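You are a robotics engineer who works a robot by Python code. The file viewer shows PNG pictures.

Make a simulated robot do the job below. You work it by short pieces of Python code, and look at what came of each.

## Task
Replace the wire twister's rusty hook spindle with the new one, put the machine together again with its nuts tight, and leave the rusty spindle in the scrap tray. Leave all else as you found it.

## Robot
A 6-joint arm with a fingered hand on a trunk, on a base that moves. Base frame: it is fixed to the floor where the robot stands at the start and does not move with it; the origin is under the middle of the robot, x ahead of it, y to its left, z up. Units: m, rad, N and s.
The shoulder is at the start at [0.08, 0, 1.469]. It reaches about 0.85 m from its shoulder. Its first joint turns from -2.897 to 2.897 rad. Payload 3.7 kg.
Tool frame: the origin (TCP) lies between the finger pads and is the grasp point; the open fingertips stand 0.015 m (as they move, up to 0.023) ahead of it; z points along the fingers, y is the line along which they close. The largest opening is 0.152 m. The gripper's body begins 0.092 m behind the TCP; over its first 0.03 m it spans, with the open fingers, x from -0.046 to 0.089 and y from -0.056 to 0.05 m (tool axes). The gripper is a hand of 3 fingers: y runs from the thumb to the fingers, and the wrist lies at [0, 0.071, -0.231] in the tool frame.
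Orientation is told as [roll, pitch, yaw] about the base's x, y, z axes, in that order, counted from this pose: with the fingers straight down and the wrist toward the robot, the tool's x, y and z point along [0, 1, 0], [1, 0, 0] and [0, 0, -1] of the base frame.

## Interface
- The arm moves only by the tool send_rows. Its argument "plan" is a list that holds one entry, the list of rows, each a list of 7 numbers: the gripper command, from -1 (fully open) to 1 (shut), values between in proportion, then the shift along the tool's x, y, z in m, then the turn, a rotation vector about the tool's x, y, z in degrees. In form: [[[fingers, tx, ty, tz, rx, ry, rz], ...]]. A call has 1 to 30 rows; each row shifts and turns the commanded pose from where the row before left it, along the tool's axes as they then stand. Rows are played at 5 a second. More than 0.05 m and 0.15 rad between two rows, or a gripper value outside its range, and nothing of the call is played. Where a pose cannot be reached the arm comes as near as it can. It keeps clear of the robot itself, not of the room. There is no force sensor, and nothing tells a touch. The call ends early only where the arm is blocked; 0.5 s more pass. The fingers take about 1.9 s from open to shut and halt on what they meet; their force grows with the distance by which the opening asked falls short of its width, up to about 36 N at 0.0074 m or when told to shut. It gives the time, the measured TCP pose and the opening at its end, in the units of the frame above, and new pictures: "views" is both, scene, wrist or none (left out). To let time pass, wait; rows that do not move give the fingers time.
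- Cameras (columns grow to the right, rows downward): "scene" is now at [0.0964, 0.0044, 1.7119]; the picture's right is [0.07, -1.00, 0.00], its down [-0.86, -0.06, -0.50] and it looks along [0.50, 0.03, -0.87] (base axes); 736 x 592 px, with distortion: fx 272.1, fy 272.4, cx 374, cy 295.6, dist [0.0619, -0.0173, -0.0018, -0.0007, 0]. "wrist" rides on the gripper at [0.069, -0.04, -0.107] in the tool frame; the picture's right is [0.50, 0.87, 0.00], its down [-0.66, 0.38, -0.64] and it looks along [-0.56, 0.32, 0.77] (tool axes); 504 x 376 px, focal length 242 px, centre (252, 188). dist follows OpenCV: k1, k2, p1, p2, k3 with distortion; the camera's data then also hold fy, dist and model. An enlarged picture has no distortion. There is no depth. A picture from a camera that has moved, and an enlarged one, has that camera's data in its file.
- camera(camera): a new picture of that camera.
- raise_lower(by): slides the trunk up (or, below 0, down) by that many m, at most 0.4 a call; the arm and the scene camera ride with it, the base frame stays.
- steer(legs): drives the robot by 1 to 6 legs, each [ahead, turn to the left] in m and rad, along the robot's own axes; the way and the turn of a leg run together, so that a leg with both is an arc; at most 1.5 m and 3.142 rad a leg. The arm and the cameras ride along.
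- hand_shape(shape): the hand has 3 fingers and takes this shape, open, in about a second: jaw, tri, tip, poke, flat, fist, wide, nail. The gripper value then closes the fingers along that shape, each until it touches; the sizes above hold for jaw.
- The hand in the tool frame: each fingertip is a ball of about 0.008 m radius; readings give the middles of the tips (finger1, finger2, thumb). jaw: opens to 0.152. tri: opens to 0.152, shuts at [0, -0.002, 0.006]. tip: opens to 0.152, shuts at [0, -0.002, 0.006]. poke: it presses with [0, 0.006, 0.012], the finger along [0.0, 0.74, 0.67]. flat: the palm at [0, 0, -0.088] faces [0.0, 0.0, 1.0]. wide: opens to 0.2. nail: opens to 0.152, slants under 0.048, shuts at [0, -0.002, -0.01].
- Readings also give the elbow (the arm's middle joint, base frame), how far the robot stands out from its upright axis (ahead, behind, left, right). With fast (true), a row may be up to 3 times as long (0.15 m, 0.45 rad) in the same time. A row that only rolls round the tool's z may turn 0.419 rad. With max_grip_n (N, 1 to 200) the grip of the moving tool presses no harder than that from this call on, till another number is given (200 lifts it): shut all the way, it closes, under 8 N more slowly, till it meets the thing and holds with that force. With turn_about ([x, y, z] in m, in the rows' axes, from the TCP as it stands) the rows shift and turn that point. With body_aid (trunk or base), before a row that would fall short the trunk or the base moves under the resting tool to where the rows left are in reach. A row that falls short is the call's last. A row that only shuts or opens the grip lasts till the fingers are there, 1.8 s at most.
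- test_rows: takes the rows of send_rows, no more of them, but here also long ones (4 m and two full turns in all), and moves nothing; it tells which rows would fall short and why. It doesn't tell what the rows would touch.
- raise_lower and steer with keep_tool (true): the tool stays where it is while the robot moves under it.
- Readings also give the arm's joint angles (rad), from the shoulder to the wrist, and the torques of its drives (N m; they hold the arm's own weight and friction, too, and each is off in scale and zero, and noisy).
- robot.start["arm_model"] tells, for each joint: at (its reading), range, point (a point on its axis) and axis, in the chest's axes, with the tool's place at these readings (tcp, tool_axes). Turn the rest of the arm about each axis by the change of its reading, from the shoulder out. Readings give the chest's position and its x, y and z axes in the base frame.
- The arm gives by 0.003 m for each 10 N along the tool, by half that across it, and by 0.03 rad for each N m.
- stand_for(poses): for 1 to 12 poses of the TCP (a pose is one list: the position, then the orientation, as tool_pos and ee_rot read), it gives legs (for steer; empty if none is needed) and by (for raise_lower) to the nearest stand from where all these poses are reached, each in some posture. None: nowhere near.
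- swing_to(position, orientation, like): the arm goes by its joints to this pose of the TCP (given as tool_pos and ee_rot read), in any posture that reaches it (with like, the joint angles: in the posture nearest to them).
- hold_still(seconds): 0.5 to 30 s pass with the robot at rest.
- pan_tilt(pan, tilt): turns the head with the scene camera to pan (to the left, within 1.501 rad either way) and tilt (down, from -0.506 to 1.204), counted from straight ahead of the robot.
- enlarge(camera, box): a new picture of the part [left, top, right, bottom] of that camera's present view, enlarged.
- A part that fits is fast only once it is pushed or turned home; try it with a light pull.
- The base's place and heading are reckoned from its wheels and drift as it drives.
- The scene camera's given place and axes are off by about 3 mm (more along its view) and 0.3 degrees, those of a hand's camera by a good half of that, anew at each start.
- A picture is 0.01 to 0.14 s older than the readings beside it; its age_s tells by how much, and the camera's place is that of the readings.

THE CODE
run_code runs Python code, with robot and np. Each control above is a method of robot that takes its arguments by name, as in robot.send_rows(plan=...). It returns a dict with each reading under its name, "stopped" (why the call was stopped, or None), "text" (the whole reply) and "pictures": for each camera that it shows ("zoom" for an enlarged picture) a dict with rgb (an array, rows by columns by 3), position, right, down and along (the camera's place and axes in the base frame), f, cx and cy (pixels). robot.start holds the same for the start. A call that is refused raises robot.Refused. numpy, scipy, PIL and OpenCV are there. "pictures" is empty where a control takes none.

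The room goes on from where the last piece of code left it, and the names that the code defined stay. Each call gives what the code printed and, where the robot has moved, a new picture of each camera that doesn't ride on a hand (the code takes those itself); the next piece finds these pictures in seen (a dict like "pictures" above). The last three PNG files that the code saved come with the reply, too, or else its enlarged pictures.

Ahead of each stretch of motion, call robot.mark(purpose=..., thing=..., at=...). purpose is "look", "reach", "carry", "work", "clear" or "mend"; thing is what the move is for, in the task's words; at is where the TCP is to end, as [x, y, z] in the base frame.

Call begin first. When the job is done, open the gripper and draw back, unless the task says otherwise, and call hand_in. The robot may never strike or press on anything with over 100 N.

Request:
begin()

```text
The code runs in /workdir/runs/start0.
time: 0.0
tool_pos: [0.3285, 0.0066, 0.7978]
ee_rot: [0.0, 0.0, 0.0]
finger_gap: 0.1519
shape: jaw
fingertips: [[0.0725, 0.0423, 0.0061], [-0.0727, 0.0417, 0.0061], [-0.0004, -0.0838, 0.0065]]
joint angles: [-0.017, 0.129, 0.0, 1.162, 0.012, -1.99, 0.019]
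joint torques: [-0.27, 6.44, 0.8, 4.11, 0.03, -0.76, -0.07]
elbow: [0.1566, -0.0015, 1.1337]
trunk travel left (down, up): [-0.829, 0.011]
robot x, y, heading: [-0.0042, 0.0015, 0.0]
stands out: [0.452, 0.268, 0.304, 0.304]
chest position: [-0.0005, 0.0002, 1.469]
chest axes: [[1.0, 0.0, 0.0], [0.0, 1.0, 0.0], [0.0, 0.0, 1.0]]
head pan, tilt: [0.066, 1.049]
at 0 s; pictures: scene
```

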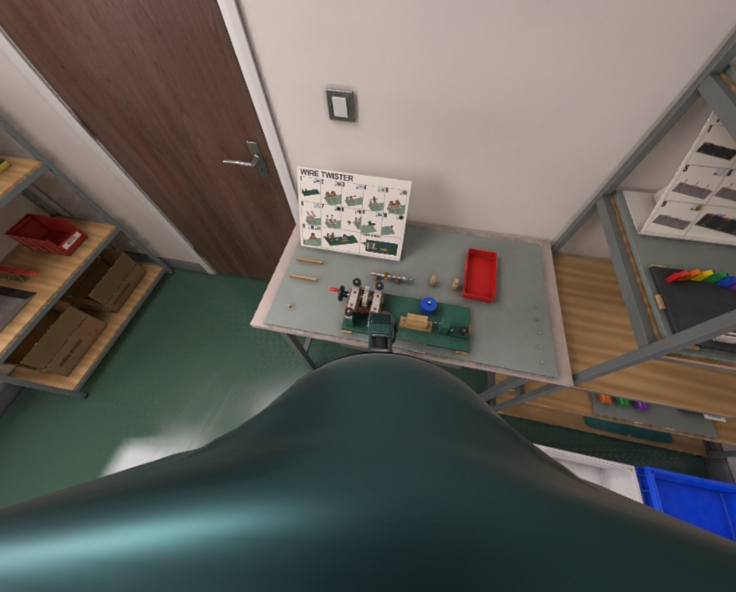

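```python
from PIL import Image
print(robot.start.keys())
print(robot.start['arm_model'])
p=robot.start['pictures']['scene']
print({k:v for k,v in p.items() if k!='rgb'})
r=robot.enlarge(camera='scene',box=[290,160,420,265])
z=r['pictures']['zoom']; print(z['rgb'].shape, {k:v for k,v in z.items() if k!='rgb'})
Image.fromarray(z['rgb']).save('a.png')
r=robot.enlarge(camera='scene',box=[320,255,450,360])
Image.fromarray(r['pictures']['zoom']['rgb']).save('b.png')
r=robot.camera(camera='wrist')
Image.fromarray(r['pictures']['wrist']['rgb']).save('c.png')
print(r['text'])
```

```text
dict_keys(['stopped', 'text', 'time', 'tool_pos', 'ee_rot', 'finger_gap', 'shape', 'fingertips', 'joint angles', 'joint torques', 'elbow', 'trunk travel left (down, up)', 'robot x, y, heading', 'stands out', 'chest position', 'chest axes', 'head pan, tilt', 'pictures', 'arm_model'])
{'at': [-0.0178, 0.12863, 0.0, 1.16274, 0.01292, -1.98915, 0.0192], 'range': [[-2.86234, 2.86234], [-1.15192, 2.16421], [0.0, 0.0], [0.03491, 2.56563], [-2.86234, 2.86234], [-2.00713, 0.95993], [-3.00197, 3.00197]], 'point': [[0.08, 0.0, 0.0983], [0.08, 0.0, 0.0001], [0.0931, 0.0002, -0.1015], [0.1585, 0.0014, -0.3339], [0.2293, 0.0027, -0.3907], [0.4004, 0.0057, -0.4398], [0.3554, 0.0057, -0.4935]], 'axis': [[0.0, 0.0, -1.0], [0.0178, -0.9998, 0.0], [0.0, 0.0, 0.0], [0.0178, -0.9998, 0.0], [0.961, 0.0171, -0.2759], [0.0142, -0.9998, -0.0124], [-0.6427, 0.0004, -0.7661]], 'slides': [False, False, False, False, False, False, False], 'tcp': [0.3297, 0.0058, -0.6704], 'tool_axes': [[0.0005, 1.0, 0.0001], [1.0, -0.0005, 0.0002], [0.0002, 0.0001, -1.0]]}
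{'position': array([0.0964, 0.0044, 1.7119]), 'right': array([ 0.0663, -0.9978,  0.    ]), 'down': array([-0.865 , -0.0575, -0.4985]), 'along': array([ 0.4974,  0.033 , -0.8669]), 'f': 272.1, 'cx': 374.0, 'cy': 295.6, 'fy': 272.4, 'dist': array([ 0.0619, -0.0173, -0.0018, -0.0007,  0.    ]), 'model': 'radial', 'age_s': 0.032}
(589, 736, 3) {'position': array([0.0964, 0.0044, 1.7119]), 'right': array([ 0.0663, -0.9978,  0.    ]), 'down': array([-0.865 , -0.0575, -0.4985]), 'along': array([ 0.4974,  0.033 , -0.8669]), 'f': 1549.8, 'cx': 474.8, 'cy': 759.9, 'age_s': 0.032}
taken
at 0 s; pictures: a.png, b.png, c.png
```

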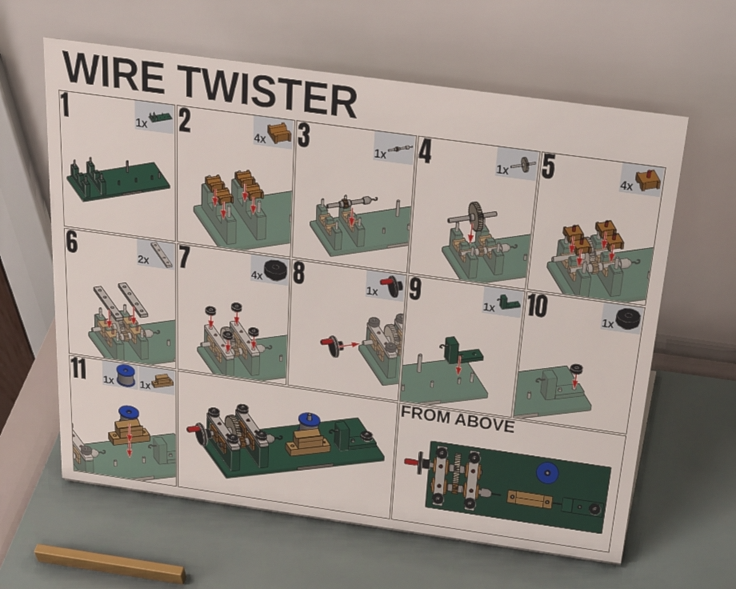

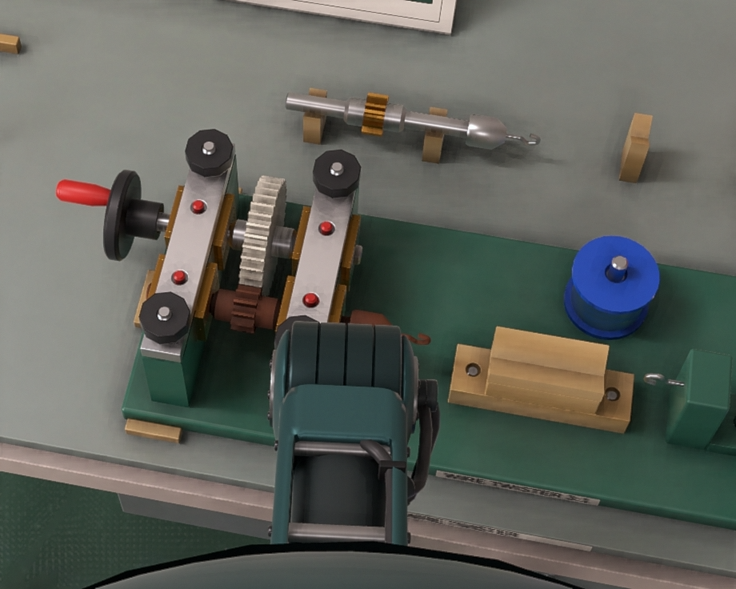

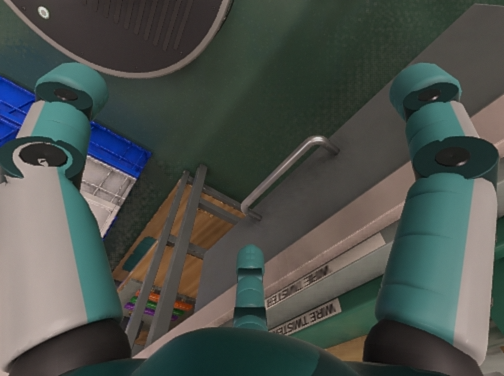

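```python
def zoom(box,name,cam='scene'):
    r=robot.enlarge(camera=cam,box=box)
    z=r['pictures']['zoom']
    Image.fromarray(z['rgb']).save(name)
    return z
z1=zoom([298,172,358,220],'a.png')
z2=zoom([352,178,412,226],'b.png')
z3=zoom([298,210,358,258],'c.png')
```

```text
at 0 s; pictures: a.png, b.png, c.png
```

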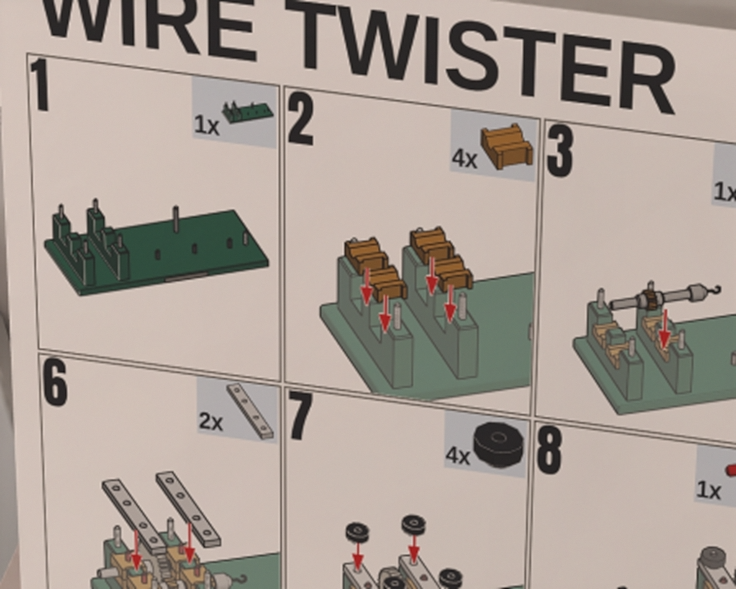

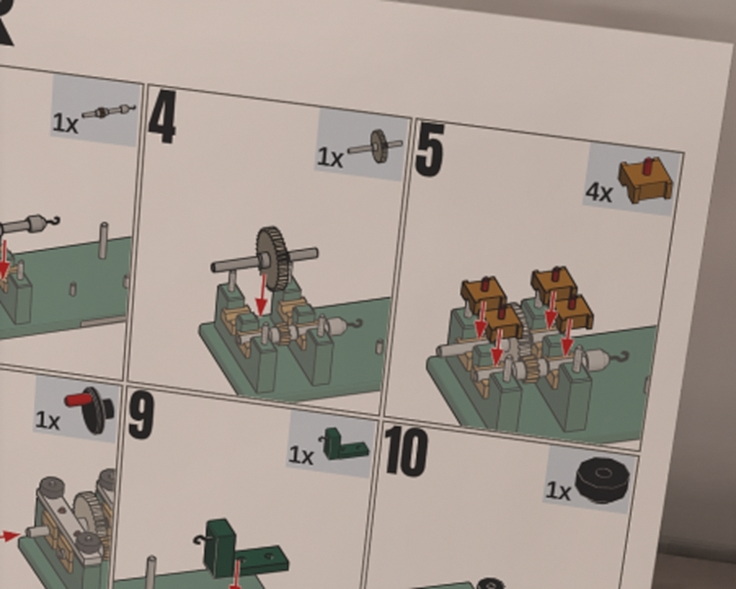

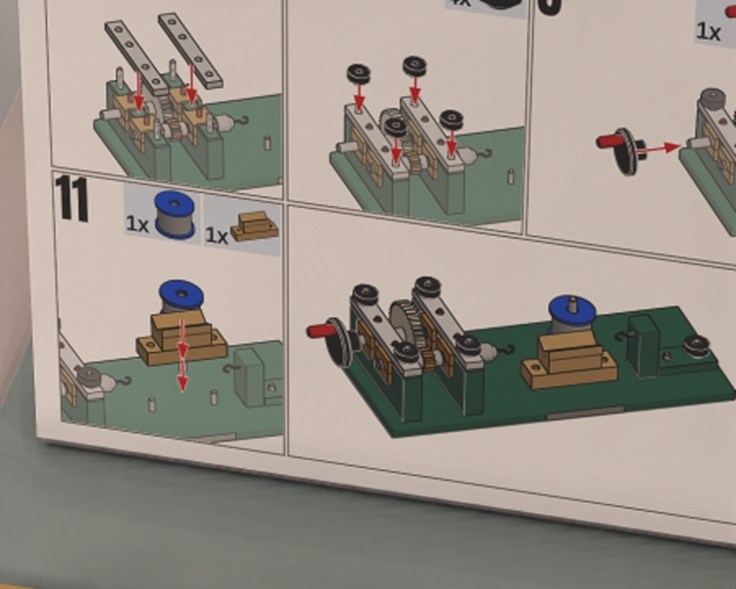

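```python
z1=zoom([350,215,410,263],'a.png')
z2=zoom([250,235,380,340],'b.png')
z3=zoom([410,235,570,385],'c.png')
```

```text
at 0 s; pictures: a.png, b.png, c.png
```

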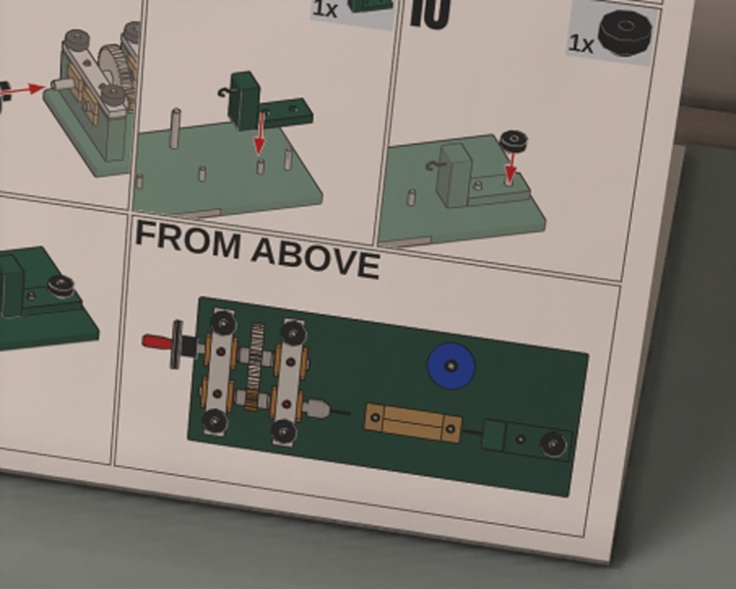

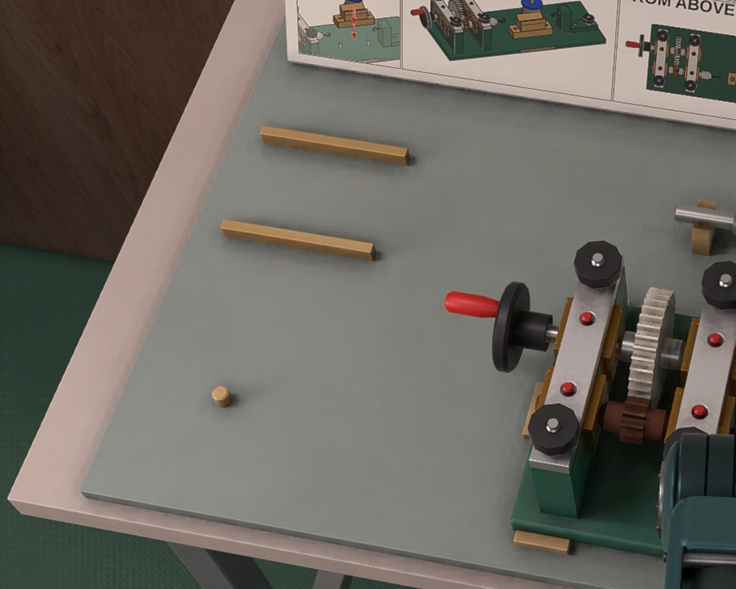

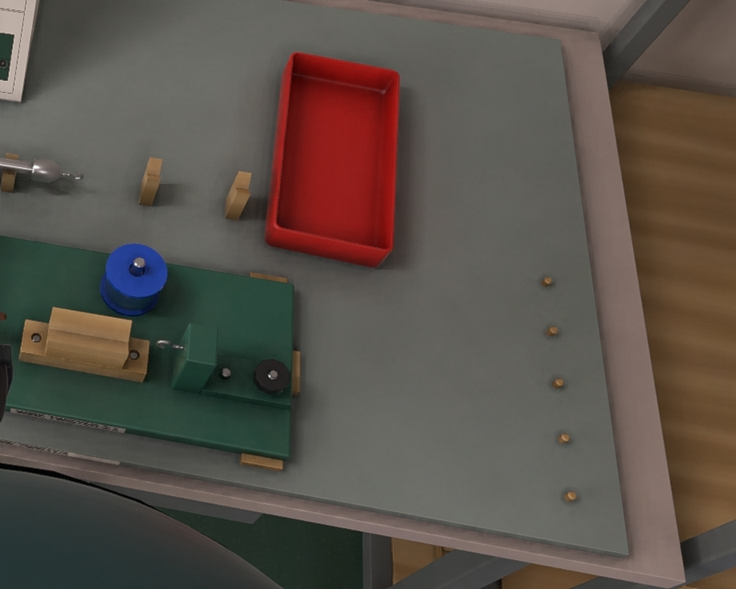

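```python
zA=zoom([335,270,400,335],'a.png')
zW=zoom([240,200,440,350],'b.png','wrist')
zB=zoom([370,315,440,365],'c.png')
for z in (zA,zW,zB): print(z['rgb'].shape,{k:v for k,v in z.items() if k!='rgb'})
```

```text
(589, 736, 3) {'position': array([0.0964, 0.0044, 1.7119]), 'right': array([ 0.0663, -0.9978,  0.    ]), 'down': array([-0.865 , -0.0575, -0.4985]), 'along': array([ 0.4974,  0.033 , -0.8669]), 'f': 2469.0, 'cx': 426.5, 'cy': 231.7, 'age_s': 0.032}
(376, 504, 3) {'position': array([0.2907, 0.0752, 0.9048]), 'right': array([8.666e-01, 4.991e-01, 8.000e-04]), 'down': array([ 0.3815, -0.6635,  0.6436]), 'along': array([ 0.3217, -0.5574, -0.7654]), 'f': 606.5, 'cx': 31.4, 'cy': -30.1, 'age_s': 0.049}
(589, 736, 3) {'position': array([0.0964, 0.0044, 1.7119]), 'right': array([ 0.0663, -0.9978,  0.    ]), 'down': array([-0.865 , -0.0575, -0.4985]), 'along': array([ 0.4974,  0.033 , -0.8669]), 'f': 2872.1, 'cx': 41.7, 'cy': -172.9, 'age_s': 0.032}
at 0 s; pictures: a.png, b.png, c.png
```

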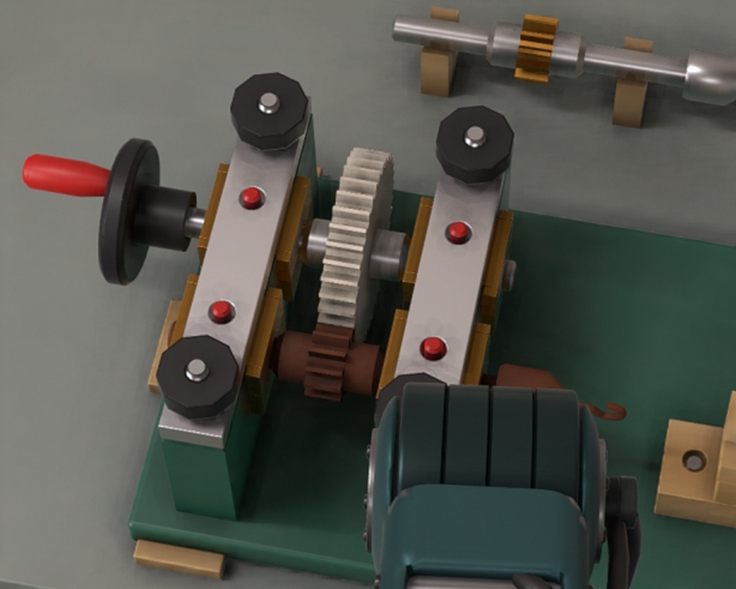

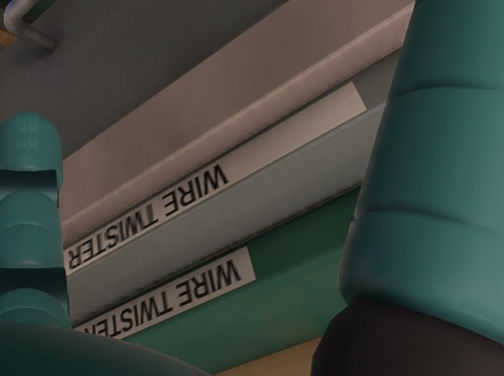

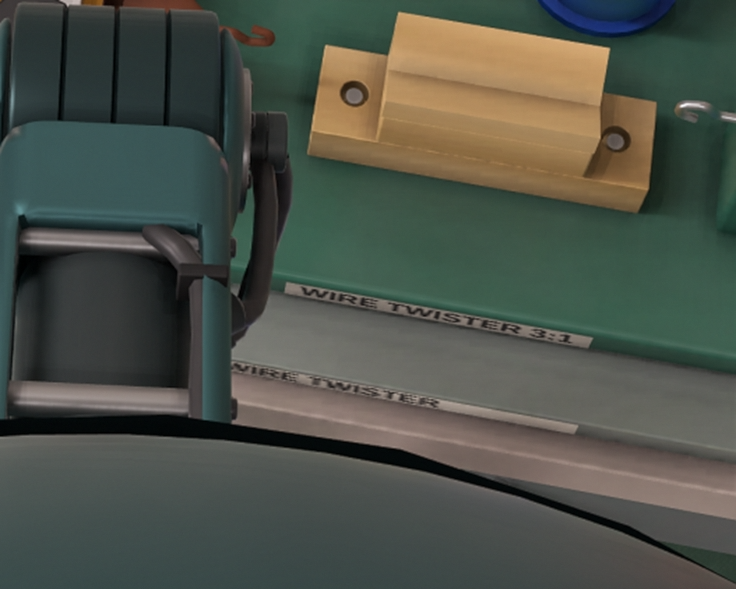

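```python
import cv2
from scipy.spatial.transform import Rotation as Rot
np.set_printoptions(precision=4,suppress=True,linewidth=150)
def ray(c,u,v):
    if 'dist' in c and c.get('dist') is not None:
        K=np.array([[c['f'],0,c['cx']],[0,c.get('fy',c['f']),c['cy']],[0,0,1]])
        x,y=cv2.undistortPoints(np.array([[[u,v]]],float),K,np.array(c['dist'],float))[0,0]
    else:
        x=(u-c['cx'])/c['f']; y=(v-c['cy'])/c['f']
    d=x*np.array(c['right'])+y*np.array(c['down'])+np.array(c['along'])
    return np.array(c['position']),d/np.linalg.norm(d)
def proj(c,P):
    P=np.atleast_2d(np.array(P,float))-c['position']
    X=np.stack([P@c['right'],P@c['down'],P@c['along']],1)
    if 'dist' in c and c.get('dist') is not None:
        K=np.array([[c['f'],0,c['cx']],[0,c.get('fy',c['f']),c['cy']],[0,0,1]])
        return cv2.projectPoints(X,np.zeros(3),np.zeros(3),K,np.array(c['dist'],float))[0][:,0]
    return np.stack([X[:,0]/X[:,2]*c['f']+c['cx'],X[:,1]/X[:,2]*c['f']+c['cy']],1)
def onz(c,u,v,z):
    o,d=ray(c,u,v); return o+d*(z-o[2])/d[2]
def tri(obs):
    A=np.zeros((3,3));b=np.zeros(3);rs=[]
    for c,u,v in obs:
        o,d=ray(c,u,v);M=np.eye(3)-np.outer(d,d);A+=M;b+=M@o;rs.append((o,M))
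    P=np.linalg.solve(A,b)
    return P,[round(float(np.linalg.norm(M@(P-o))),4) for o,M in rs]
print(tri([(zW,256,279),(zB,286,282)]))
print(tri([(zW,247,246),(zB,284,294)]))
print(tri([(zW,222,175),(zB,236,368)]))
print(tri([(zW,68,260),(zB,438,403)]))
```

```text
(array([ 0.4396, -0.0522,  0.8266]), [0.0008, 0.0008])
(array([ 0.4393, -0.0521,  0.8169]), [0.0009, 0.0009])
(array([ 0.4173, -0.0369,  0.8073]), [0.0021, 0.0021])
(array([ 0.4083, -0.1041,  0.8077]), [0.0004, 0.0004])
at 0 s; pictures: none, as the robot has not moved
```

```python
def vert(c,ub,vb,zb,ut,vt):
    P=onz(c,ub,vb,zb); o,d=ray(c,ut,vt)
    t=((P[:2]-o[:2])@d[:2])/(d[:2]@d[:2]); Q=o+t*d
    return P,Q
print(vert(zA,178,511,0.828,160,428))
print(vert(zA,236,520,0.828,222,437))
for n,(u,v) in dict(nFL=(268,101),nFR=(475,134),nNL=(196,369)).items(): print(n,[onz(zA,u,v,z) for z in (0.91,0.92,0.93)])
for n,(u,v) in dict(pFL=(251,196),pFR=(458,231),pNL=(220,311),pNR=(432,347)).items(): print(n,[onz(zA,u,v,z) for z in (0.90,0.91)])
S0=robot.start['pictures']['scene']
for n,(u,v) in dict(tl=(251,324),tr=(573,385),br=(551,241),peg=(290,306),n1=(535,307),n5=(543,362),tray=(480,275),newsp=(388,277),rail1a=(297,259),rail1b=(323,263),rail2a=(290,276),rail2b=(317,280),rest1=(433,281),rest2=(455,284)).items(): print(n,onz(S0,u,v,0.812))
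```

```text
(array([0.4725, 0.1259, 0.828 ]), array([0.4725, 0.1259, 0.9029]))
(array([0.4703, 0.1031, 0.828 ]), array([0.4702, 0.1031, 0.9033]))
nFL [array([0.6106, 0.0999, 0.91  ]), array([0.6042, 0.0987, 0.92  ]), array([0.5978, 0.0975, 0.93  ])]
nFR [array([0.6009, 0.0192, 0.91  ]), array([0.5946, 0.0191, 0.92  ]), array([0.5883, 0.0189, 0.93  ])]
nNL [array([0.4936, 0.1146, 0.91  ]), array([0.4886, 0.1132, 0.92  ]), array([0.4837, 0.1119, 0.93  ])]
pFL [array([0.5735, 0.1033, 0.9   ]), array([0.5676, 0.1021, 0.91  ])]
pFR [array([0.5633, 0.0234, 0.9   ]), array([0.5576, 0.0232, 0.91  ])]
pNL [array([0.5231, 0.1098, 0.9   ]), array([0.5179, 0.1085, 0.91  ])]
pNR [array([0.5134, 0.03  , 0.9   ]), array([0.5082, 0.0297, 0.91  ])]
tl [0.4672 0.4673 0.812 ]
tr [ 0.3312 -0.6049  0.812 ]
br [ 0.9244 -0.6855  0.812 ]
peg [0.5475 0.3466 0.812 ]
n1 [ 0.6031 -0.5527  0.812 ]
n5 [ 0.3981 -0.5319  0.812 ]
tray [ 0.7337 -0.3732  0.812 ]
newsp [ 0.7013 -0.0111  0.812 ]
rail1a [0.7643 0.3654 0.812 ]
rail1b [0.7518 0.2564 0.812 ]
rail2a [0.6796 0.3757 0.812 ]
rail2b [0.6683 0.2669 0.812 ]
rest1 [ 0.6939 -0.188   0.812 ]
rest2 [ 0.6853 -0.2724  0.812 ]
at 0 s; pictures: none, as the robot has not moved
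```

```python
from scipy.optimize import least_squares
AM=robot.start['arm_model']
q0=np.array(AM['at']); QR=np.array(AM['range']); PT=np.array(AM['point']); AX=np.array(AM['axis'])
T0=np.eye(4); T0[:3,:3]=np.array(AM['tool_axes']).T; T0[:3,3]=AM['tcp']
U,_,Vt=np.linalg.svd(T0[:3,:3]); T0[:3,:3]=U@Vt
JI=[0,1,3,4,5,6]
def fk(q,allp=False):
    T=np.eye(4); pts=[]
    for i in JI:
        pts.append((T@np.r_[PT[i],1])[:3])
        a=AX[i]/np.linalg.norm(AX[i]); R=Rot.from_rotvec(a*(q[i]-q0[i])).as_matrix()
        E=np.eye(4);E[:3,:3]=R;E[:3,3]=PT[i]-R@PT[i]; T=T@E
    return (T@T0,pts) if allp else T@T0
R00=np.array([[0,1,0],[1,0,0],[0,0,-1.]]).T
def Rrpy(r,p,y): return Rot.from_euler('xyz',[r,p,y]).as_matrix()@R00
def rpy(R): return Rot.from_matrix(R@R00.T).as_euler('xyz')
def ik(pos,R,chest,head,qi):
    Rz=Rot.from_euler('z',head).as_matrix()
    p=Rz.T@(np.array(pos)-chest); Rl=Rz.T@R
    def f(x):
        q=np.zeros(7);q[JI]=x;T=fk(q)
        return np.r_[T[:3,3]-p,0.3*Rot.from_matrix(T[:3,:3]@Rl.T).as_rotvec()]
    lo=QR[JI,0];hi=QR[JI,1]
    s=least_squares(f,np.clip(np.array(qi)[JI],lo+1e-4,hi-1e-4),bounds=(lo,hi),xtol=1e-7,ftol=1e-9,max_nfev=60)
    q=np.zeros(7);q[JI]=s.x
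    return q,np.linalg.norm(s.fun)
import time
t=time.time()
qi=np.array([0,0.6,0,1.0,0,-1.5,0.])
for ch in ([0.0,0,1.469],[0.1,0,1.469],[0.15,0,1.469],[0.15,0,1.35]):
  for P in ([0.6,0.1,0.915],[0.48,0.03,0.915]):
    print('chest',ch,'P',P)
    for sgn in (1,):
        q=qi.copy()
        for yaw in range(0,181,30):
            q,e=ik(P,Rrpy(0,0,np.radians(sgn*yaw)),np.array(ch),0,q)
            print('  ',sgn*yaw,q.round(2),round(e,4))
print(time.time()-t)
```

```text
chest [0.0, 0, 1.469] P [0.6, 0.1, 0.915]
   0 [-0.17  0.96  0.    0.24  0.11 -1.77  0.16] 0.0582
   30 [-0.23  0.96  0.    0.24 -0.19 -1.75 -0.27] 0.0567
   60 [-0.28  0.95  0.    0.24 -0.46 -1.62 -0.68] 0.0442
   90 [-0.31  0.93  0.    0.24 -0.66 -1.41 -1.06] 0.0232
   120 [-0.32  0.98  0.    0.05 -0.82 -1.04 -1.34] 0.0
   150 [-0.29  0.97  0.    0.03 -0.83 -0.71 -1.76] 0.0231
   180 [-0.22  0.96  0.    0.03 -0.39 -0.4  -2.61] 0.0369
chest [0.0, 0, 1.469] P [0.48, 0.03, 0.915]
   0 [-0.06  0.73  0.    0.55  0.05 -2.01  0.07] 0.0229
   30 [-0.14  0.67  0.    0.67 -0.27 -2.01 -0.42] 0.0224
   60 [-0.2   0.46  0.    1.1  -0.56 -2.01 -0.97] 0.0028
   90 [-0.25  0.35  0.    1.3  -0.69 -1.79 -1.43] 0.0
   120 [-0.25  0.23  0.    1.48 -0.67 -1.5  -1.87] 0.0
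   150 [-0.19  0.14  0.    1.6  -0.47 -1.21 -2.38] 0.0
   180 [-0.11  0.09  0.    1.66 -0.1  -1.06 -3.  ] 0.0061
chest [0.1, 0, 1.469] P [0.6, 0.1, 0.915]
   0 [-0.2   0.75  0.    0.57  0.14 -2.01  0.22] 0.0021
   30 [-0.27  0.74  0.    0.59 -0.18 -2.01 -0.27] 0.0021
   60 [-0.34  0.62  0.    0.83 -0.47 -1.97 -0.78] 0.0
   90 [-0.39  0.49  0.    1.06 -0.66 -1.8  -1.26] 0.0
   120 [-0.4   0.36  0.    1.28 -0.69 -1.54 -1.71] 0.0
   150 [-0.36  0.25  0.    1.44 -0.55 -1.26 -2.2 ] 0.0
   180 [-0.28  0.19  0.    1.53 -0.21 -1.05 -2.82] 0.0
chest [0.1, 0, 1.469] P [0.48, 0.03, 0.915]
   0 [-0.08  0.53  0.    0.7   0.06 -2.01  0.09] 0.0858
   30 [-0.14  0.25  0.    1.2  -0.28 -2.01 -0.46] 0.0801
   60 [-0.22  0.12  0.    1.53 -0.56 -2.01 -1.01] 0.0416
   90 [-0.32  0.05  0.    1.71 -0.71 -1.92 -1.45] 0.0
   120 [-0.33 -0.05  0.    1.83 -0.68 -1.61 -1.85] 0.0
   150 [-0.27 -0.15  0.    1.93 -0.5  -1.28 -2.33] 0.0
   180 [-0.13 -0.2   0.    1.97 -0.1  -1.08 -3.  ] 0.0
chest [0.15, 0, 1.469] P [0.6, 0.1, 0.915]
   0 [-0.23  0.69  0.    0.59  0.16 -2.01  0.24] 0.0348
   30 [-0.3   0.69  0.    0.59 -0.16 -2.01 -0.24] 0.0347
   60 [-0.37  0.49  0.    1.   -0.47 -2.01 -0.78] 0.0248
   90 [-0.43  0.33  0.    1.33 -0.67 -1.91 -1.29] 0.0
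   120 [-0.45  0.22  0.    1.5  -0.7  -1.63 -1.72] 0.0
   150 [-0.41  0.11  0.    1.63 -0.56 -1.33 -2.19] 0.0
   180 [-0.32  0.05  0.    1.71 -0.23 -1.1  -2.78] 0.0
chest [0.15, 0, 1.469] P [0.48, 0.03, 0.915]
   0 [-0.12 -0.03  0.    1.54  0.08 -2.01  0.15] 0.0988
   30 [-0.13 -0.05  0.    1.59 -0.27 -2.01 -0.48] 0.0894
   60 [-0.23 -0.06  0.    1.73 -0.54 -2.01 -1.  ] 0.0501
   90 [-0.38 -0.08  0.    1.86 -0.71 -1.97 -1.41] 0.0
   120 [-0.4  -0.19  0.    1.96 -0.69 -1.65 -1.79] 0.0
   150 [-0.33 -0.29  0.    2.04 -0.53 -1.29 -2.26] 0.0
   180 [-0.17 -0.34  0.    2.08 -0.12 -1.05 -2.95] 0.0
chest [0.15, 0, 1.35] P [0.6, 0.1, 0.915]
   0 [-0.22  1.13  0.    0.03  0.15 -2.01  0.23] 0.0846
   30 [-0.3   1.13  0.    0.03 -0.15 -2.01 -0.23] 0.0846
   60 [-0.38  1.13  0.    0.03 -0.43 -1.92 -0.66] 0.0956
   90 [-0.44  1.11  0.    0.03 -0.63 -1.73 -1.06] 0.1165
   120 [-0.47  1.1   0.    0.03 -0.73 -1.48 -1.44] 0.1435
   150 [-0.44  1.1   0.    0.03 -0.69 -1.17 -1.9 ] 0.1713
   180 [-0.34  1.1   0.    0.03 -0.34 -0.89 -2.63] 0.1908
chest [0.15, 0, 1.35] P [0.48, 0.03, 0.915]
   0 [-0.1   0.98  0.    0.03  0.07 -2.01  0.1 ] 0.1766
   30 [-0.2   0.98  0.    0.03 -0.22 -2.01 -0.33] 0.1782
   60 [-0.32  0.99  0.    0.03 -0.46 -1.97 -0.7 ] 0.1895
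   90 [-0.41  0.97  0.    0.03 -0.65 -1.79 -1.06] 0.2105
   120 [-0.46  0.95  0.    0.03 -0.76 -1.55 -1.42] 0.2373
   150 [-0.43  0.95  0.    0.03 -0.72 -1.24 -1.88] 0.2655
   180 [-0.2   0.99  0.    0.03 -0.22 -0.93 -2.82] 0.2843
1.0725104808807373
at 0 s; pictures: none, as the robot has not moved
```

```python
W0=robot.camera(camera='wrist')['pictures']['wrist']
Image.fromarray(W0['rgb']).resize((1008,752),Image.LANCZOS).save('a.png')
for uv in [(150,78),(200,55),(228,10),(100,68)]:
    print(uv,[onz(W0,*uv,z) for z in (0.0,0.15,0.3)])
zT=zoom([450,240,515,310],'b.png')
zU=zoom([260,320,560,450],'c.png')
print({k:v for k,v in zT.items() if k!='rgb'})
```

```text
(150, 78) [array([ 0.105 , -0.3233,  0.    ]), array([ 0.1358, -0.2572,  0.15  ]), array([ 0.1666, -0.1912,  0.3   ])]
(200, 55) [array([ 0.2306, -0.1672,  0.    ]), array([ 0.2406, -0.127 ,  0.15  ]), array([ 0.2505, -0.0868,  0.3   ])]
(228, 10) [array([ 0.2578, -0.0115,  0.    ]), array([0.2633, 0.0029, 0.15  ]), array([0.2687, 0.0173, 0.3   ])]
(100, 68) [array([-0.0529, -0.3766,  0.    ]), array([ 0.0041, -0.3017,  0.15  ]), array([ 0.061 , -0.2268,  0.3   ])]
{'position': array([0.0964, 0.0044, 1.7119]), 'right': array([ 0.0663, -0.9978,  0.    ]), 'down': array([-0.865 , -0.0575, -0.4985]), 'along': array([ 0.4974,  0.033 , -0.8669]), 'f': 2308.2, 'cx': -541.9, 'cy': 466.9, 'age_s': 0.032}
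at 0 s; pictures: a.png, b.png, c.png
```

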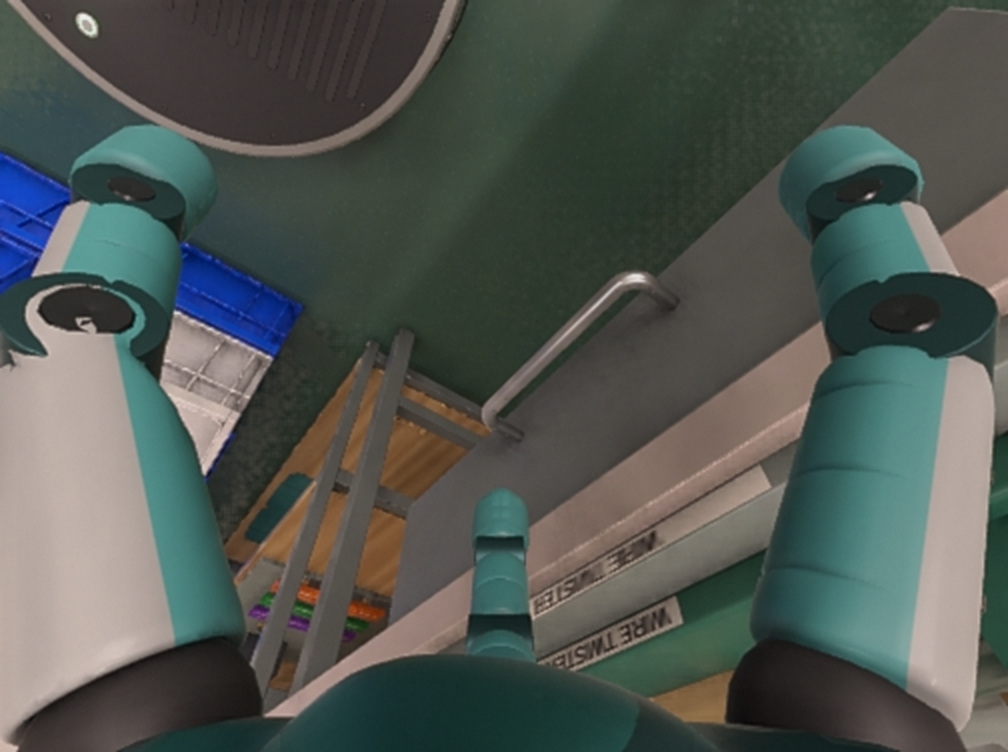

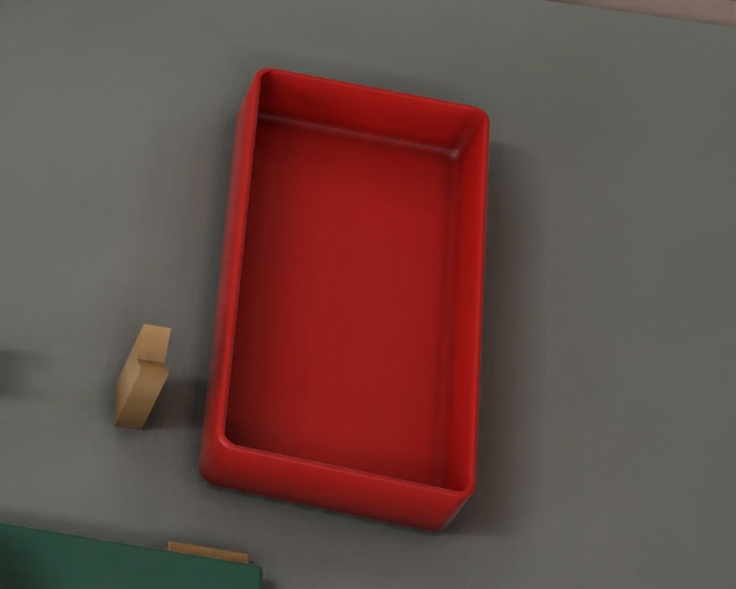

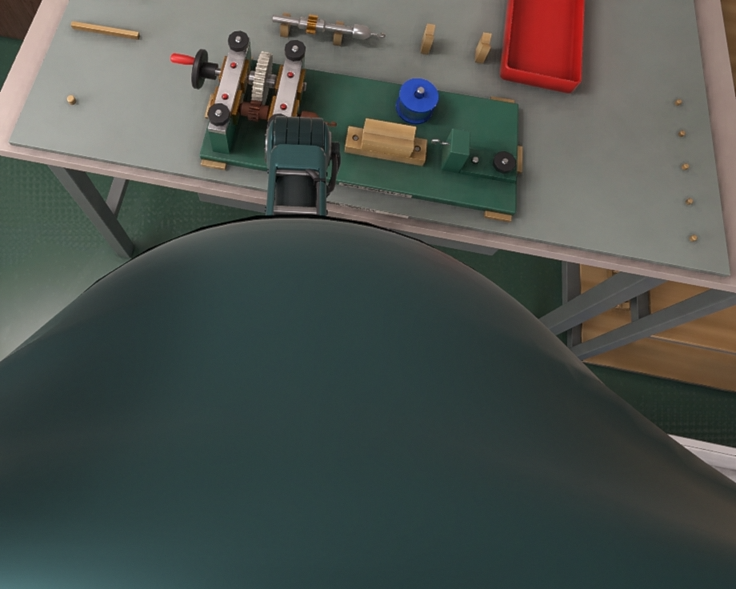

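```python
print(vert(zT,205,482,0.812,217,440), vert(zT,443,530,0.812,472,494))
for uv in [(262,68),(490,108),(472,494),(217,440)]: print('tray rim',onz(zT,*uv,0.857))
WT=np.linalg.inv(T0)@np.r_[PT[5],1]; WT=WT[:3]; print('wrist in tool',WT)
L1=np.linalg.norm(PT[3]-PT[1]); L2=np.linalg.norm(PT[5]-PT[3]); print(L1,L2)
def seed(pos,R,chest,head):
    Rz=Rot.from_euler('z',head).as_matrix()
    w=Rz.T@(np.array(pos)+R@WT-chest)-np.array([0.08,0,0]); Rl=Rz.T@R
    az=np.arctan2(w[1],w[0]); h=np.hypot(w[0],w[1]); D=np.hypot(h,w[2])
    if D>L1+L2-1e-4: return None
    a=np.arccos(np.clip((L1**2+D*D-L2**2)/(2*L1*D),-1,1)); b=np.pi-np.arccos(np.clip((L1**2+L2**2-D*D)/(2*L1*L2),-1,1))
    th=np.arctan2(h,-w[2])-a
    u0=PT[3]-PT[1]; th0=np.arctan2(np.hypot(u0[0],u0[1]),-u0[2]); f0=PT[5]-PT[3]; b0=np.arctan2(np.hypot(f0[0],f0[1]),-f0[2])-th0
    q=q0.copy(); q[0]=-az; q[1]=q0[1]+th-th0; q[3]=q0[3]+b-b0
    q[4]=0;q[5]=0;q[6]=0
    T=fk(q); Rd=Rl@T[:3,:3].T
    # wrist axes at zero
    def axis(i):
        Rr=np.eye(3)
        for j in JI:
            if j==i: return Rr@AX[j]/np.linalg.norm(AX[j])
            Rr=Rr@Rot.from_rotvec(AX[j]/np.linalg.norm(AX[j])*(q[j]-q0[j])).as_matrix()
    ex=axis(4); ey=axis(5); ey=ey-ex*(ex@ey); ey/=np.linalg.norm(ey); B=np.stack([ex,ey,np.cross(ex,ey)],1)
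    e=Rot.from_matrix(B.T@Rd@B).as_euler('XYX')
    wrap=lambda x:(x+np.pi)%(2*np.pi)-np.pi
    q[4]=wrap(e[0]+np.pi);q[5]=-e[1];q[6]=wrap(e[2]+np.pi)
    return q
def feas(pos,R,chest,head=0,m=0.02):
    q=seed(pos,R,np.array(chest),head)
    if q is None: return None
    ok=np.all(q[JI]>QR[JI,0]+m)&np.all(q[JI]<QR[JI,1]-m)
    return q if ok else None
q=seed([0.6,0.1,0.915],Rrpy(0,0,2.094),np.array([0.15,0,1.469]),0);print(q,fk(q)[:3,3]+[0.15,0,1.469],rpy(fk(q)[:3,:3]))
def ranges(P,chest,head=0):
    ys=np.arange(0,360,2); ok=[feas(P,Rrpy(0,0,np.radians(y)),chest,head) is not None for y in ys]
    out=[];s=None
    for y,o in zip(ys,ok):
        if o and s is None:s=y
        if not o and s is not None: out.append((int(s),int(y-2)));s=None
    if s is not None: out.append((int(s),358))
    return out
pts=dict(NR=[0.478,0.033,0.915],NL=[0.488,0.113,0.915],FR=[0.594,0.019,0.915],FL=[0.604,0.099,0.915],store=[0.52,0.27,0.826],rail=[0.712,0.285,0.835],rail2=[0.718,0.345,0.835],chuck=[0.51,-0.005,0.87],new=[0.69,-0.045,0.84],tray=[0.68,-0.36,0.835])
for ch in ([0.08,0,1.479],[0.14,0,1.479],[0.14,0,1.30],[0.14,0,1.24]):
    print(ch)
    for n,P in pts.items(): print('  ',n,ranges(P,ch))
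```

```text
(array([ 0.6271, -0.2958,  0.812 ]), array([ 0.6292, -0.292 ,  0.845 ])) (array([ 0.6095, -0.3986,  0.812 ]), array([ 0.6093, -0.3988,  0.845 ]))
tray rim [ 0.83   -0.3291  0.857 ]
tray rim [ 0.8128 -0.4333  0.857 ]
tray rim [ 0.6022 -0.3933  0.857 ]
tray rim [ 0.6219 -0.2879  0.857 ]
wrist in tool [-0.      0.0707 -0.2306]
0.3431037889618825 0.26410018932215856
[-0.4491  0.2163  0.      1.4969 -0.6975 -1.6323 -1.7189] [0.6    0.1    0.9152] [-0.     -0.0001  2.094 ]
[0.08, 0, 1.479]
   NR [(80, 178), (194, 292)]
   NL [(88, 192), (206, 310)]
   FR [(0, 176), (190, 358)]
   FL [(58, 186), (200, 326)]
   store [(144, 212), (222, 290)]
   rail []
   rail2 []
   chuck [(44, 172), (186, 314)]
   new []
   tray []
[0.14, 0, 1.479]
   NR [(86, 180), (194, 288)]
   NL [(100, 196), (210, 306)]
   FR [(68, 176), (190, 298)]
   FL [(72, 186), (202, 316)]
   store [(110, 216), (228, 334)]
   rail []
   rail2 []
   chuck [(58, 172), (186, 300)]
   new [(108, 168), (180, 240)]
   tray []
[0.14, 0, 1.3]
   NR [(144, 154), (220, 230)]
   NL [(156, 190), (216, 250)]
   FR [(122, 170), (196, 244)]
   FL [(130, 182), (206, 260)]
   store [(130, 212), (232, 314)]
   rail [(132, 202), (218, 288)]
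   rail2 [(168, 208), (222, 260)]
   chuck [(114, 168), (190, 244)]
   new [(72, 166), (184, 278)]
   tray [(76, 134), (150, 208)]
[0.14, 0, 1.24]
   NR []
   NL []
   FR [(158, 168), (198, 208)]
   FL [(156, 180), (210, 232)]
   store [(146, 212), (232, 298)]
   rail [(114, 200), (220, 306)]
   rail2 [(150, 206), (224, 280)]
   chuck [(140, 166), (192, 218)]
   new [(90, 164), (186, 260)]
   tray [(58, 132), (150, 226)]
at 0 s; pictures: none, as the robot has not moved
```

```python
for uv in [(302,246),(400,261)]: print('board bottom',onz(S0,*uv,0.812))
for uv in [(297,167),(412,181)]: print('board top',[onz(S0,*uv,z) for z in (1.0,1.05,1.1)])
ST=robot.start
def pose_of(r): return np.array(r['tool_pos'],float),Rrpy(*r['ee_rot'])
def rows_to(p0,R0,wps):
    rows=[];p=p0.copy();R=R0.copy()
    for g,pn,Rn in wps:
        d=R.T@(np.array(pn)-p); w=np.degrees(Rot.from_matrix(R.T@Rn).as_rotvec())
        rows.append([float(g),*map(float,d),*map(float,w)]);p=np.array(pn,float);R=Rn
    return rows
Y=lambda deg:Rrpy(0,0,np.radians(deg))
p0,R0=pose_of(ST)
wps=[(0,[0.33,0.0066,0.80],Y(-30)),(0,[0.33,0.0066,0.83],Y(-60)),(0,[0.33,0.0066,0.90],Y(-85)),(0,[0.33,0.02,0.97],Y(-100)),(0,[0.338,0.033,0.915],Y(-90)),(0,[0.338,0.033,0.915],Y(-75)),(0,[0.338,0.033,0.915],Y(-120)),(0,[0.338,0.033,0.915],Y(-163)),(0,[0.338,0.033,0.96],Y(-163))]
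r=robot.test_rows(plan=[rows_to(p0,R0,wps)]);print(r['text'])
ch=np.array(ST['chest position'])
for z in np.arange(0.80,1.06,0.02): print(round(z,2),ranges([0.33,0.0066,z],ch))
```

```text
board bottom [0.8334 0.3583 0.812 ]
board bottom [ 0.7831 -0.0571  0.812 ]
board top [array([1.0806, 0.3811, 1.    ]), array([1.0115, 0.3547, 1.05  ]), array([0.9424, 0.3282, 1.1   ])]
board top [array([ 1.0302, -0.0829,  1.    ]), array([ 0.9646, -0.0767,  1.05  ]), array([ 0.8991, -0.0706,  1.1   ])]
every row is in reach
fingertips at the last pose, as now bent (base frame): [[0.32, -0.05, 0.954], [0.278, 0.09, 0.954], [0.42, 0.057, 0.954]]
0.8 [(14, 176), (186, 348)]
0.82 [(42, 176), (186, 320)]
0.84 [(56, 176), (188, 306)]
0.86 [(66, 176), (188, 298)]
0.88 [(74, 176), (188, 290)]
0.9 [(80, 174), (188, 284)]
0.92 [(86, 174), (188, 278)]
0.94 [(92, 174), (188, 272)]
0.96 [(96, 174), (190, 266)]
0.98 [(102, 174), (190, 260)]
1.0 [(108, 174), (190, 256)]
1.02 [(114, 172), (190, 250)]
1.04 [(120, 172), (192, 242)]
at 0 s; pictures: scene
```

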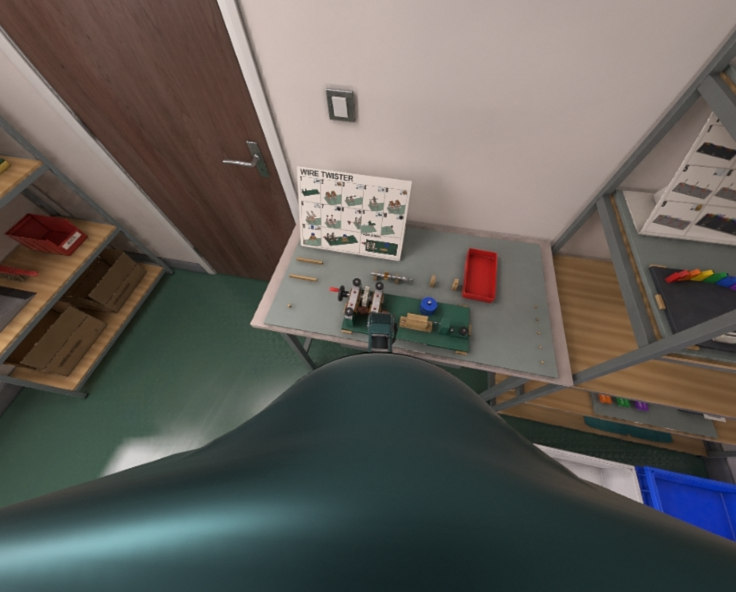

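```python
zN0=zoom([365,258,420,296],'a.png'); zR0=zoom([280,245,340,295],'b.png')
from scipy.interpolate import PchipInterpolator
G=lambda gap:float(np.clip(1-2*gap/0.152,-1,1))
S={'p':p0.copy(),'R':R0.copy(),'g':-1.0,'r':ST}
LOG=[]
def yaw_of(R): return np.degrees(rpy(R)[2])%360
def path(wps,v=0.03,w=7.5,ease=True,n=None):
    """wps: list of (pos,R); smooth poses, one per row"""
    Ps=[S['p']]+[np.array(a,float) for a,_ in wps]; Rs=[S['R']]+[b for _,b in wps]
    E=np.array([rpy(R) for R in Rs]); E[:,2]=np.unwrap(E[:,2]); X=np.c_[np.array(Ps),E]
    c=[0]
    for i in range(1,len(Ps)):
        c.append(c[-1]+max(np.linalg.norm(Ps[i]-Ps[i-1])/v,np.degrees(np.linalg.norm(E[i]-E[i-1]))/w,1e-3))
    f=PchipInterpolator(c,X)
    s=np.linspace(0,c[-1],600); Xs=f(s); d=np.diff(Xs,axis=0)
    cc=np.r_[0,np.cumsum(np.maximum(np.linalg.norm(d[:,:3],axis=1)/v,np.degrees(np.linalg.norm(d[:,3:],axis=1))/w)+1e-9)]
    N=n or max(1,int(np.ceil(cc[-1]+(1 if ease and cc[-1]>1.5 else 0))))
    st=np.ones(N)
    if ease and N>2: st[0]=st[-1]=0.5
    u=np.cumsum(st)/st.sum()*cc[-1]
    return [(x[:3],Rrpy(*x[3:])) for x in f(np.interp(u,cc,s))]
def show(r):
    p,R=pose_of(r)
    print('t',r['time'],'pos',p,'rpy',np.degrees(r['ee_rot']).round(2),'yaw',round(yaw_of(R),2),'gap',r['finger_gap'],'stop',r['stopped'])
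    print('   cmd-meas mm',((S['p']-p)*1000).round(1),'deg',np.degrees(Rot.from_matrix(S['R']@R.T).as_rotvec()).round(2),'tips',r['fingertips'],'chest',r['chest position'])
    print('   q',r['joint angles'],'tq',r['joint torques'])
def play(poses,g=None,views='none',quiet=False,**kw):
    gs=[S['g'] if g is None else g]*len(poses) if not isinstance(g,(list,np.ndarray)) else list(g)
    rows=rows_to(S['p'],S['R'],[(a,p,R) for a,(p,R) in zip(gs,poses)])
    if views!='none': kw['views']=views
    r=robot.send_rows(plan=[rows],**kw)
    S['p']=np.array(poses[-1][0],float);S['R']=poses[-1][1];S['g']=gs[-1];S['r']=r;LOG.append(r)
    if not quiet or r['stopped']: show(r)
    if r['stopped']: print(r['text'])
    return r
def test(poses):
    rows=rows_to(S['p'],S['R'],[(S['g'],p,R) for p,R in poses])
    return robot.test_rows(plan=[rows])['text']
ps=path([([0.329,0.0066,0.803],Y(-25)),([0.33,0.008,0.83],Y(-55)),([0.335,0.02,0.90],Y(-82)),([0.36,0.06,0.985],Y(-102))],v=0.028,w=7.5)
print(len(ps),test(ps))
for p,R in ps: print(p,round(yaw_of(R)), feas(p,R,ch,m=0.0) is not None)
```

```text
16 every row is in reach
fingertips at the last pose, as now bent (base frame): [[0.424, 0.003, 0.979], [0.281, 0.033, 0.979], [0.379, 0.141, 0.979]]
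[0.3286 0.0066 0.7979] 356 True
[0.3287 0.0066 0.799 ] 349 True
[0.3288 0.0066 0.8008] 342 True
[0.329  0.0066 0.8031] 335 True
[0.3292 0.0067 0.8067] 328 True
[0.3294 0.007  0.8124] 320 True
[0.3296 0.0074 0.8199] 313 True
[0.33   0.0079 0.8288] 306 True
[0.3305 0.0092 0.8412] 299 True
[0.3316 0.0118 0.8587] 291 True
[0.3331 0.0156 0.8799] 284 True
[0.3354 0.0209 0.9034] 277 True
[0.3406 0.0298 0.928 ] 270 True
[0.3478 0.0412 0.9514] 265 True
[0.3559 0.0536 0.9739] 260 True
[0.36  0.06  0.985] 258 True
at 0 s; pictures: scene, a.png, b.png
```

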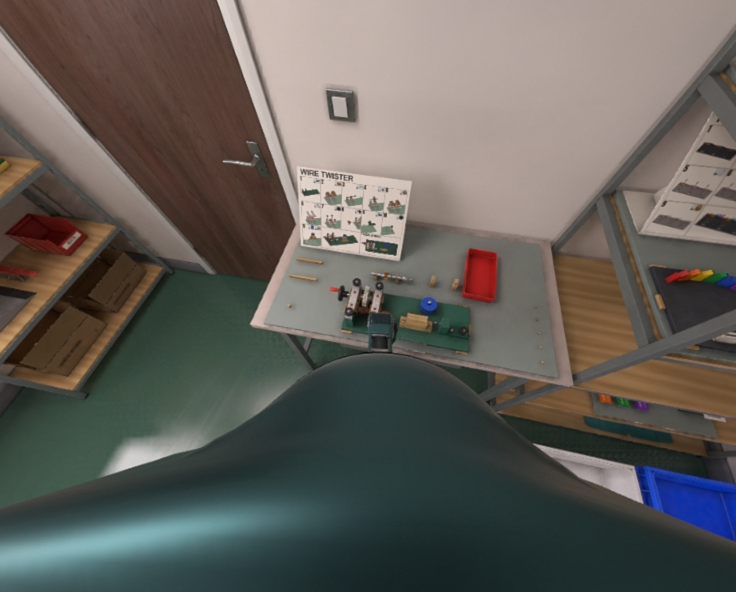

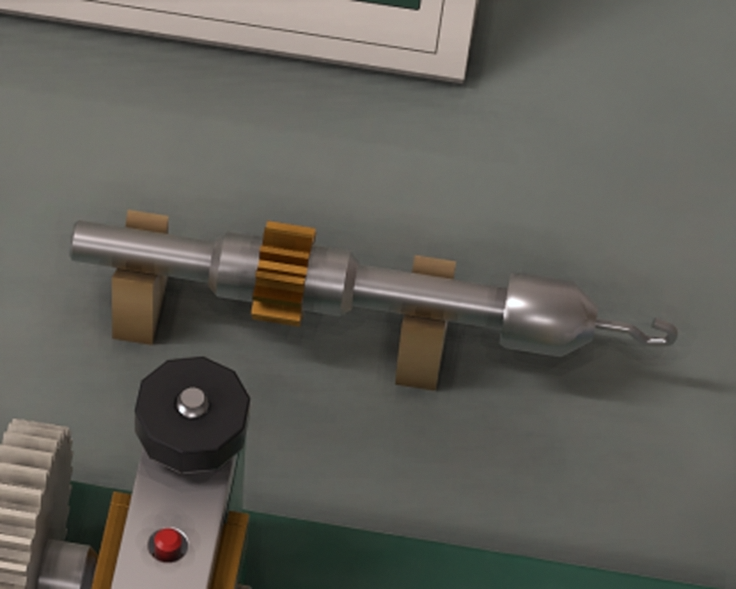

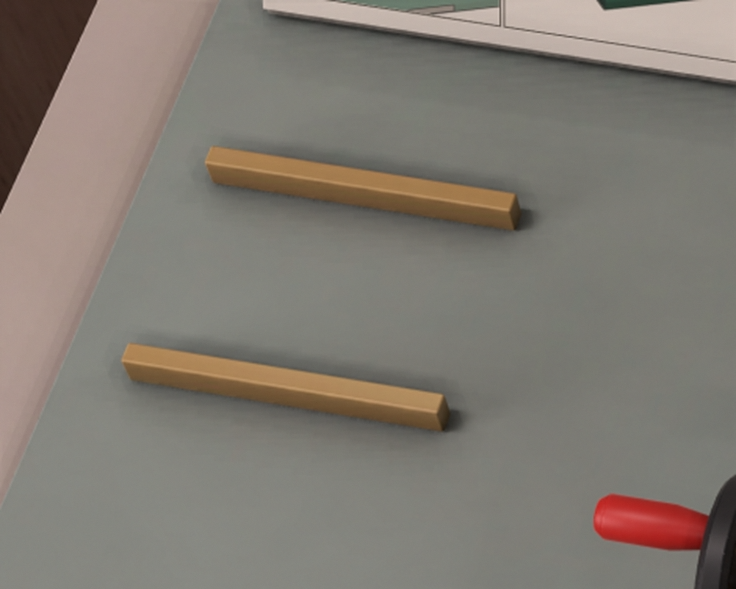

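```python
ps=path([([0.329,0.0066,0.803],Y(-25)),([0.33,0.008,0.83],Y(-55)),([0.335,0.018,0.90],Y(-82)),([0.375,0.05,0.975],Y(-104)),([0.462,0.095,0.99],Y(-125))],v=0.028,w=7.5)
print(len(ps),test(ps))
robot.mark(purpose='reach',thing='far left nut',at=[0.60,0.098,0.915])
r=play(ps,g=G(0.046),views='wrist')
WP=[]
def keep(r,name='c.png',tag=''):
    c=r['pictures']['wrist']; c['tool']=pose_of(r); c['tag']=tag; WP.append(c)
    Image.fromarray(c['rgb']).resize((1008,752),Image.LANCZOS).save(name); print('pic',len(WP)-1,tag); return c
w1=keep(r,tag='pre-drive')
```

```text
19 every row is in reach
fingertips at the last pose, as now bent (base frame): [[0.499, 0.018, 0.984], [0.379, 0.101, 0.984], [0.511, 0.163, 0.984]]
t 4.5 pos [0.4632 0.094  0.9914] rpy [   0.     -0.06 -125.19] yaw 234.81 gap 0.0463 stop None
   cmd-meas mm [-1.2  1.  -1.4] deg [ 0.05 -0.03  0.19] tips [[0.0265, 0.0155, 0.0062], [-0.0273, 0.0152, 0.0051], [0.0001, -0.03, 0.0051]] chest [-0.0006, 0.0001, 1.469]
   q [-0.112, 0.178, 0.0, 1.843, 0.501, -1.522, 2.402] tq [-0.67, 8.01, 0.74, 5.52, 0.42, 0.27, -0.04]
pic 0 pre-drive
at 4 s; pictures: scene, c.png
```

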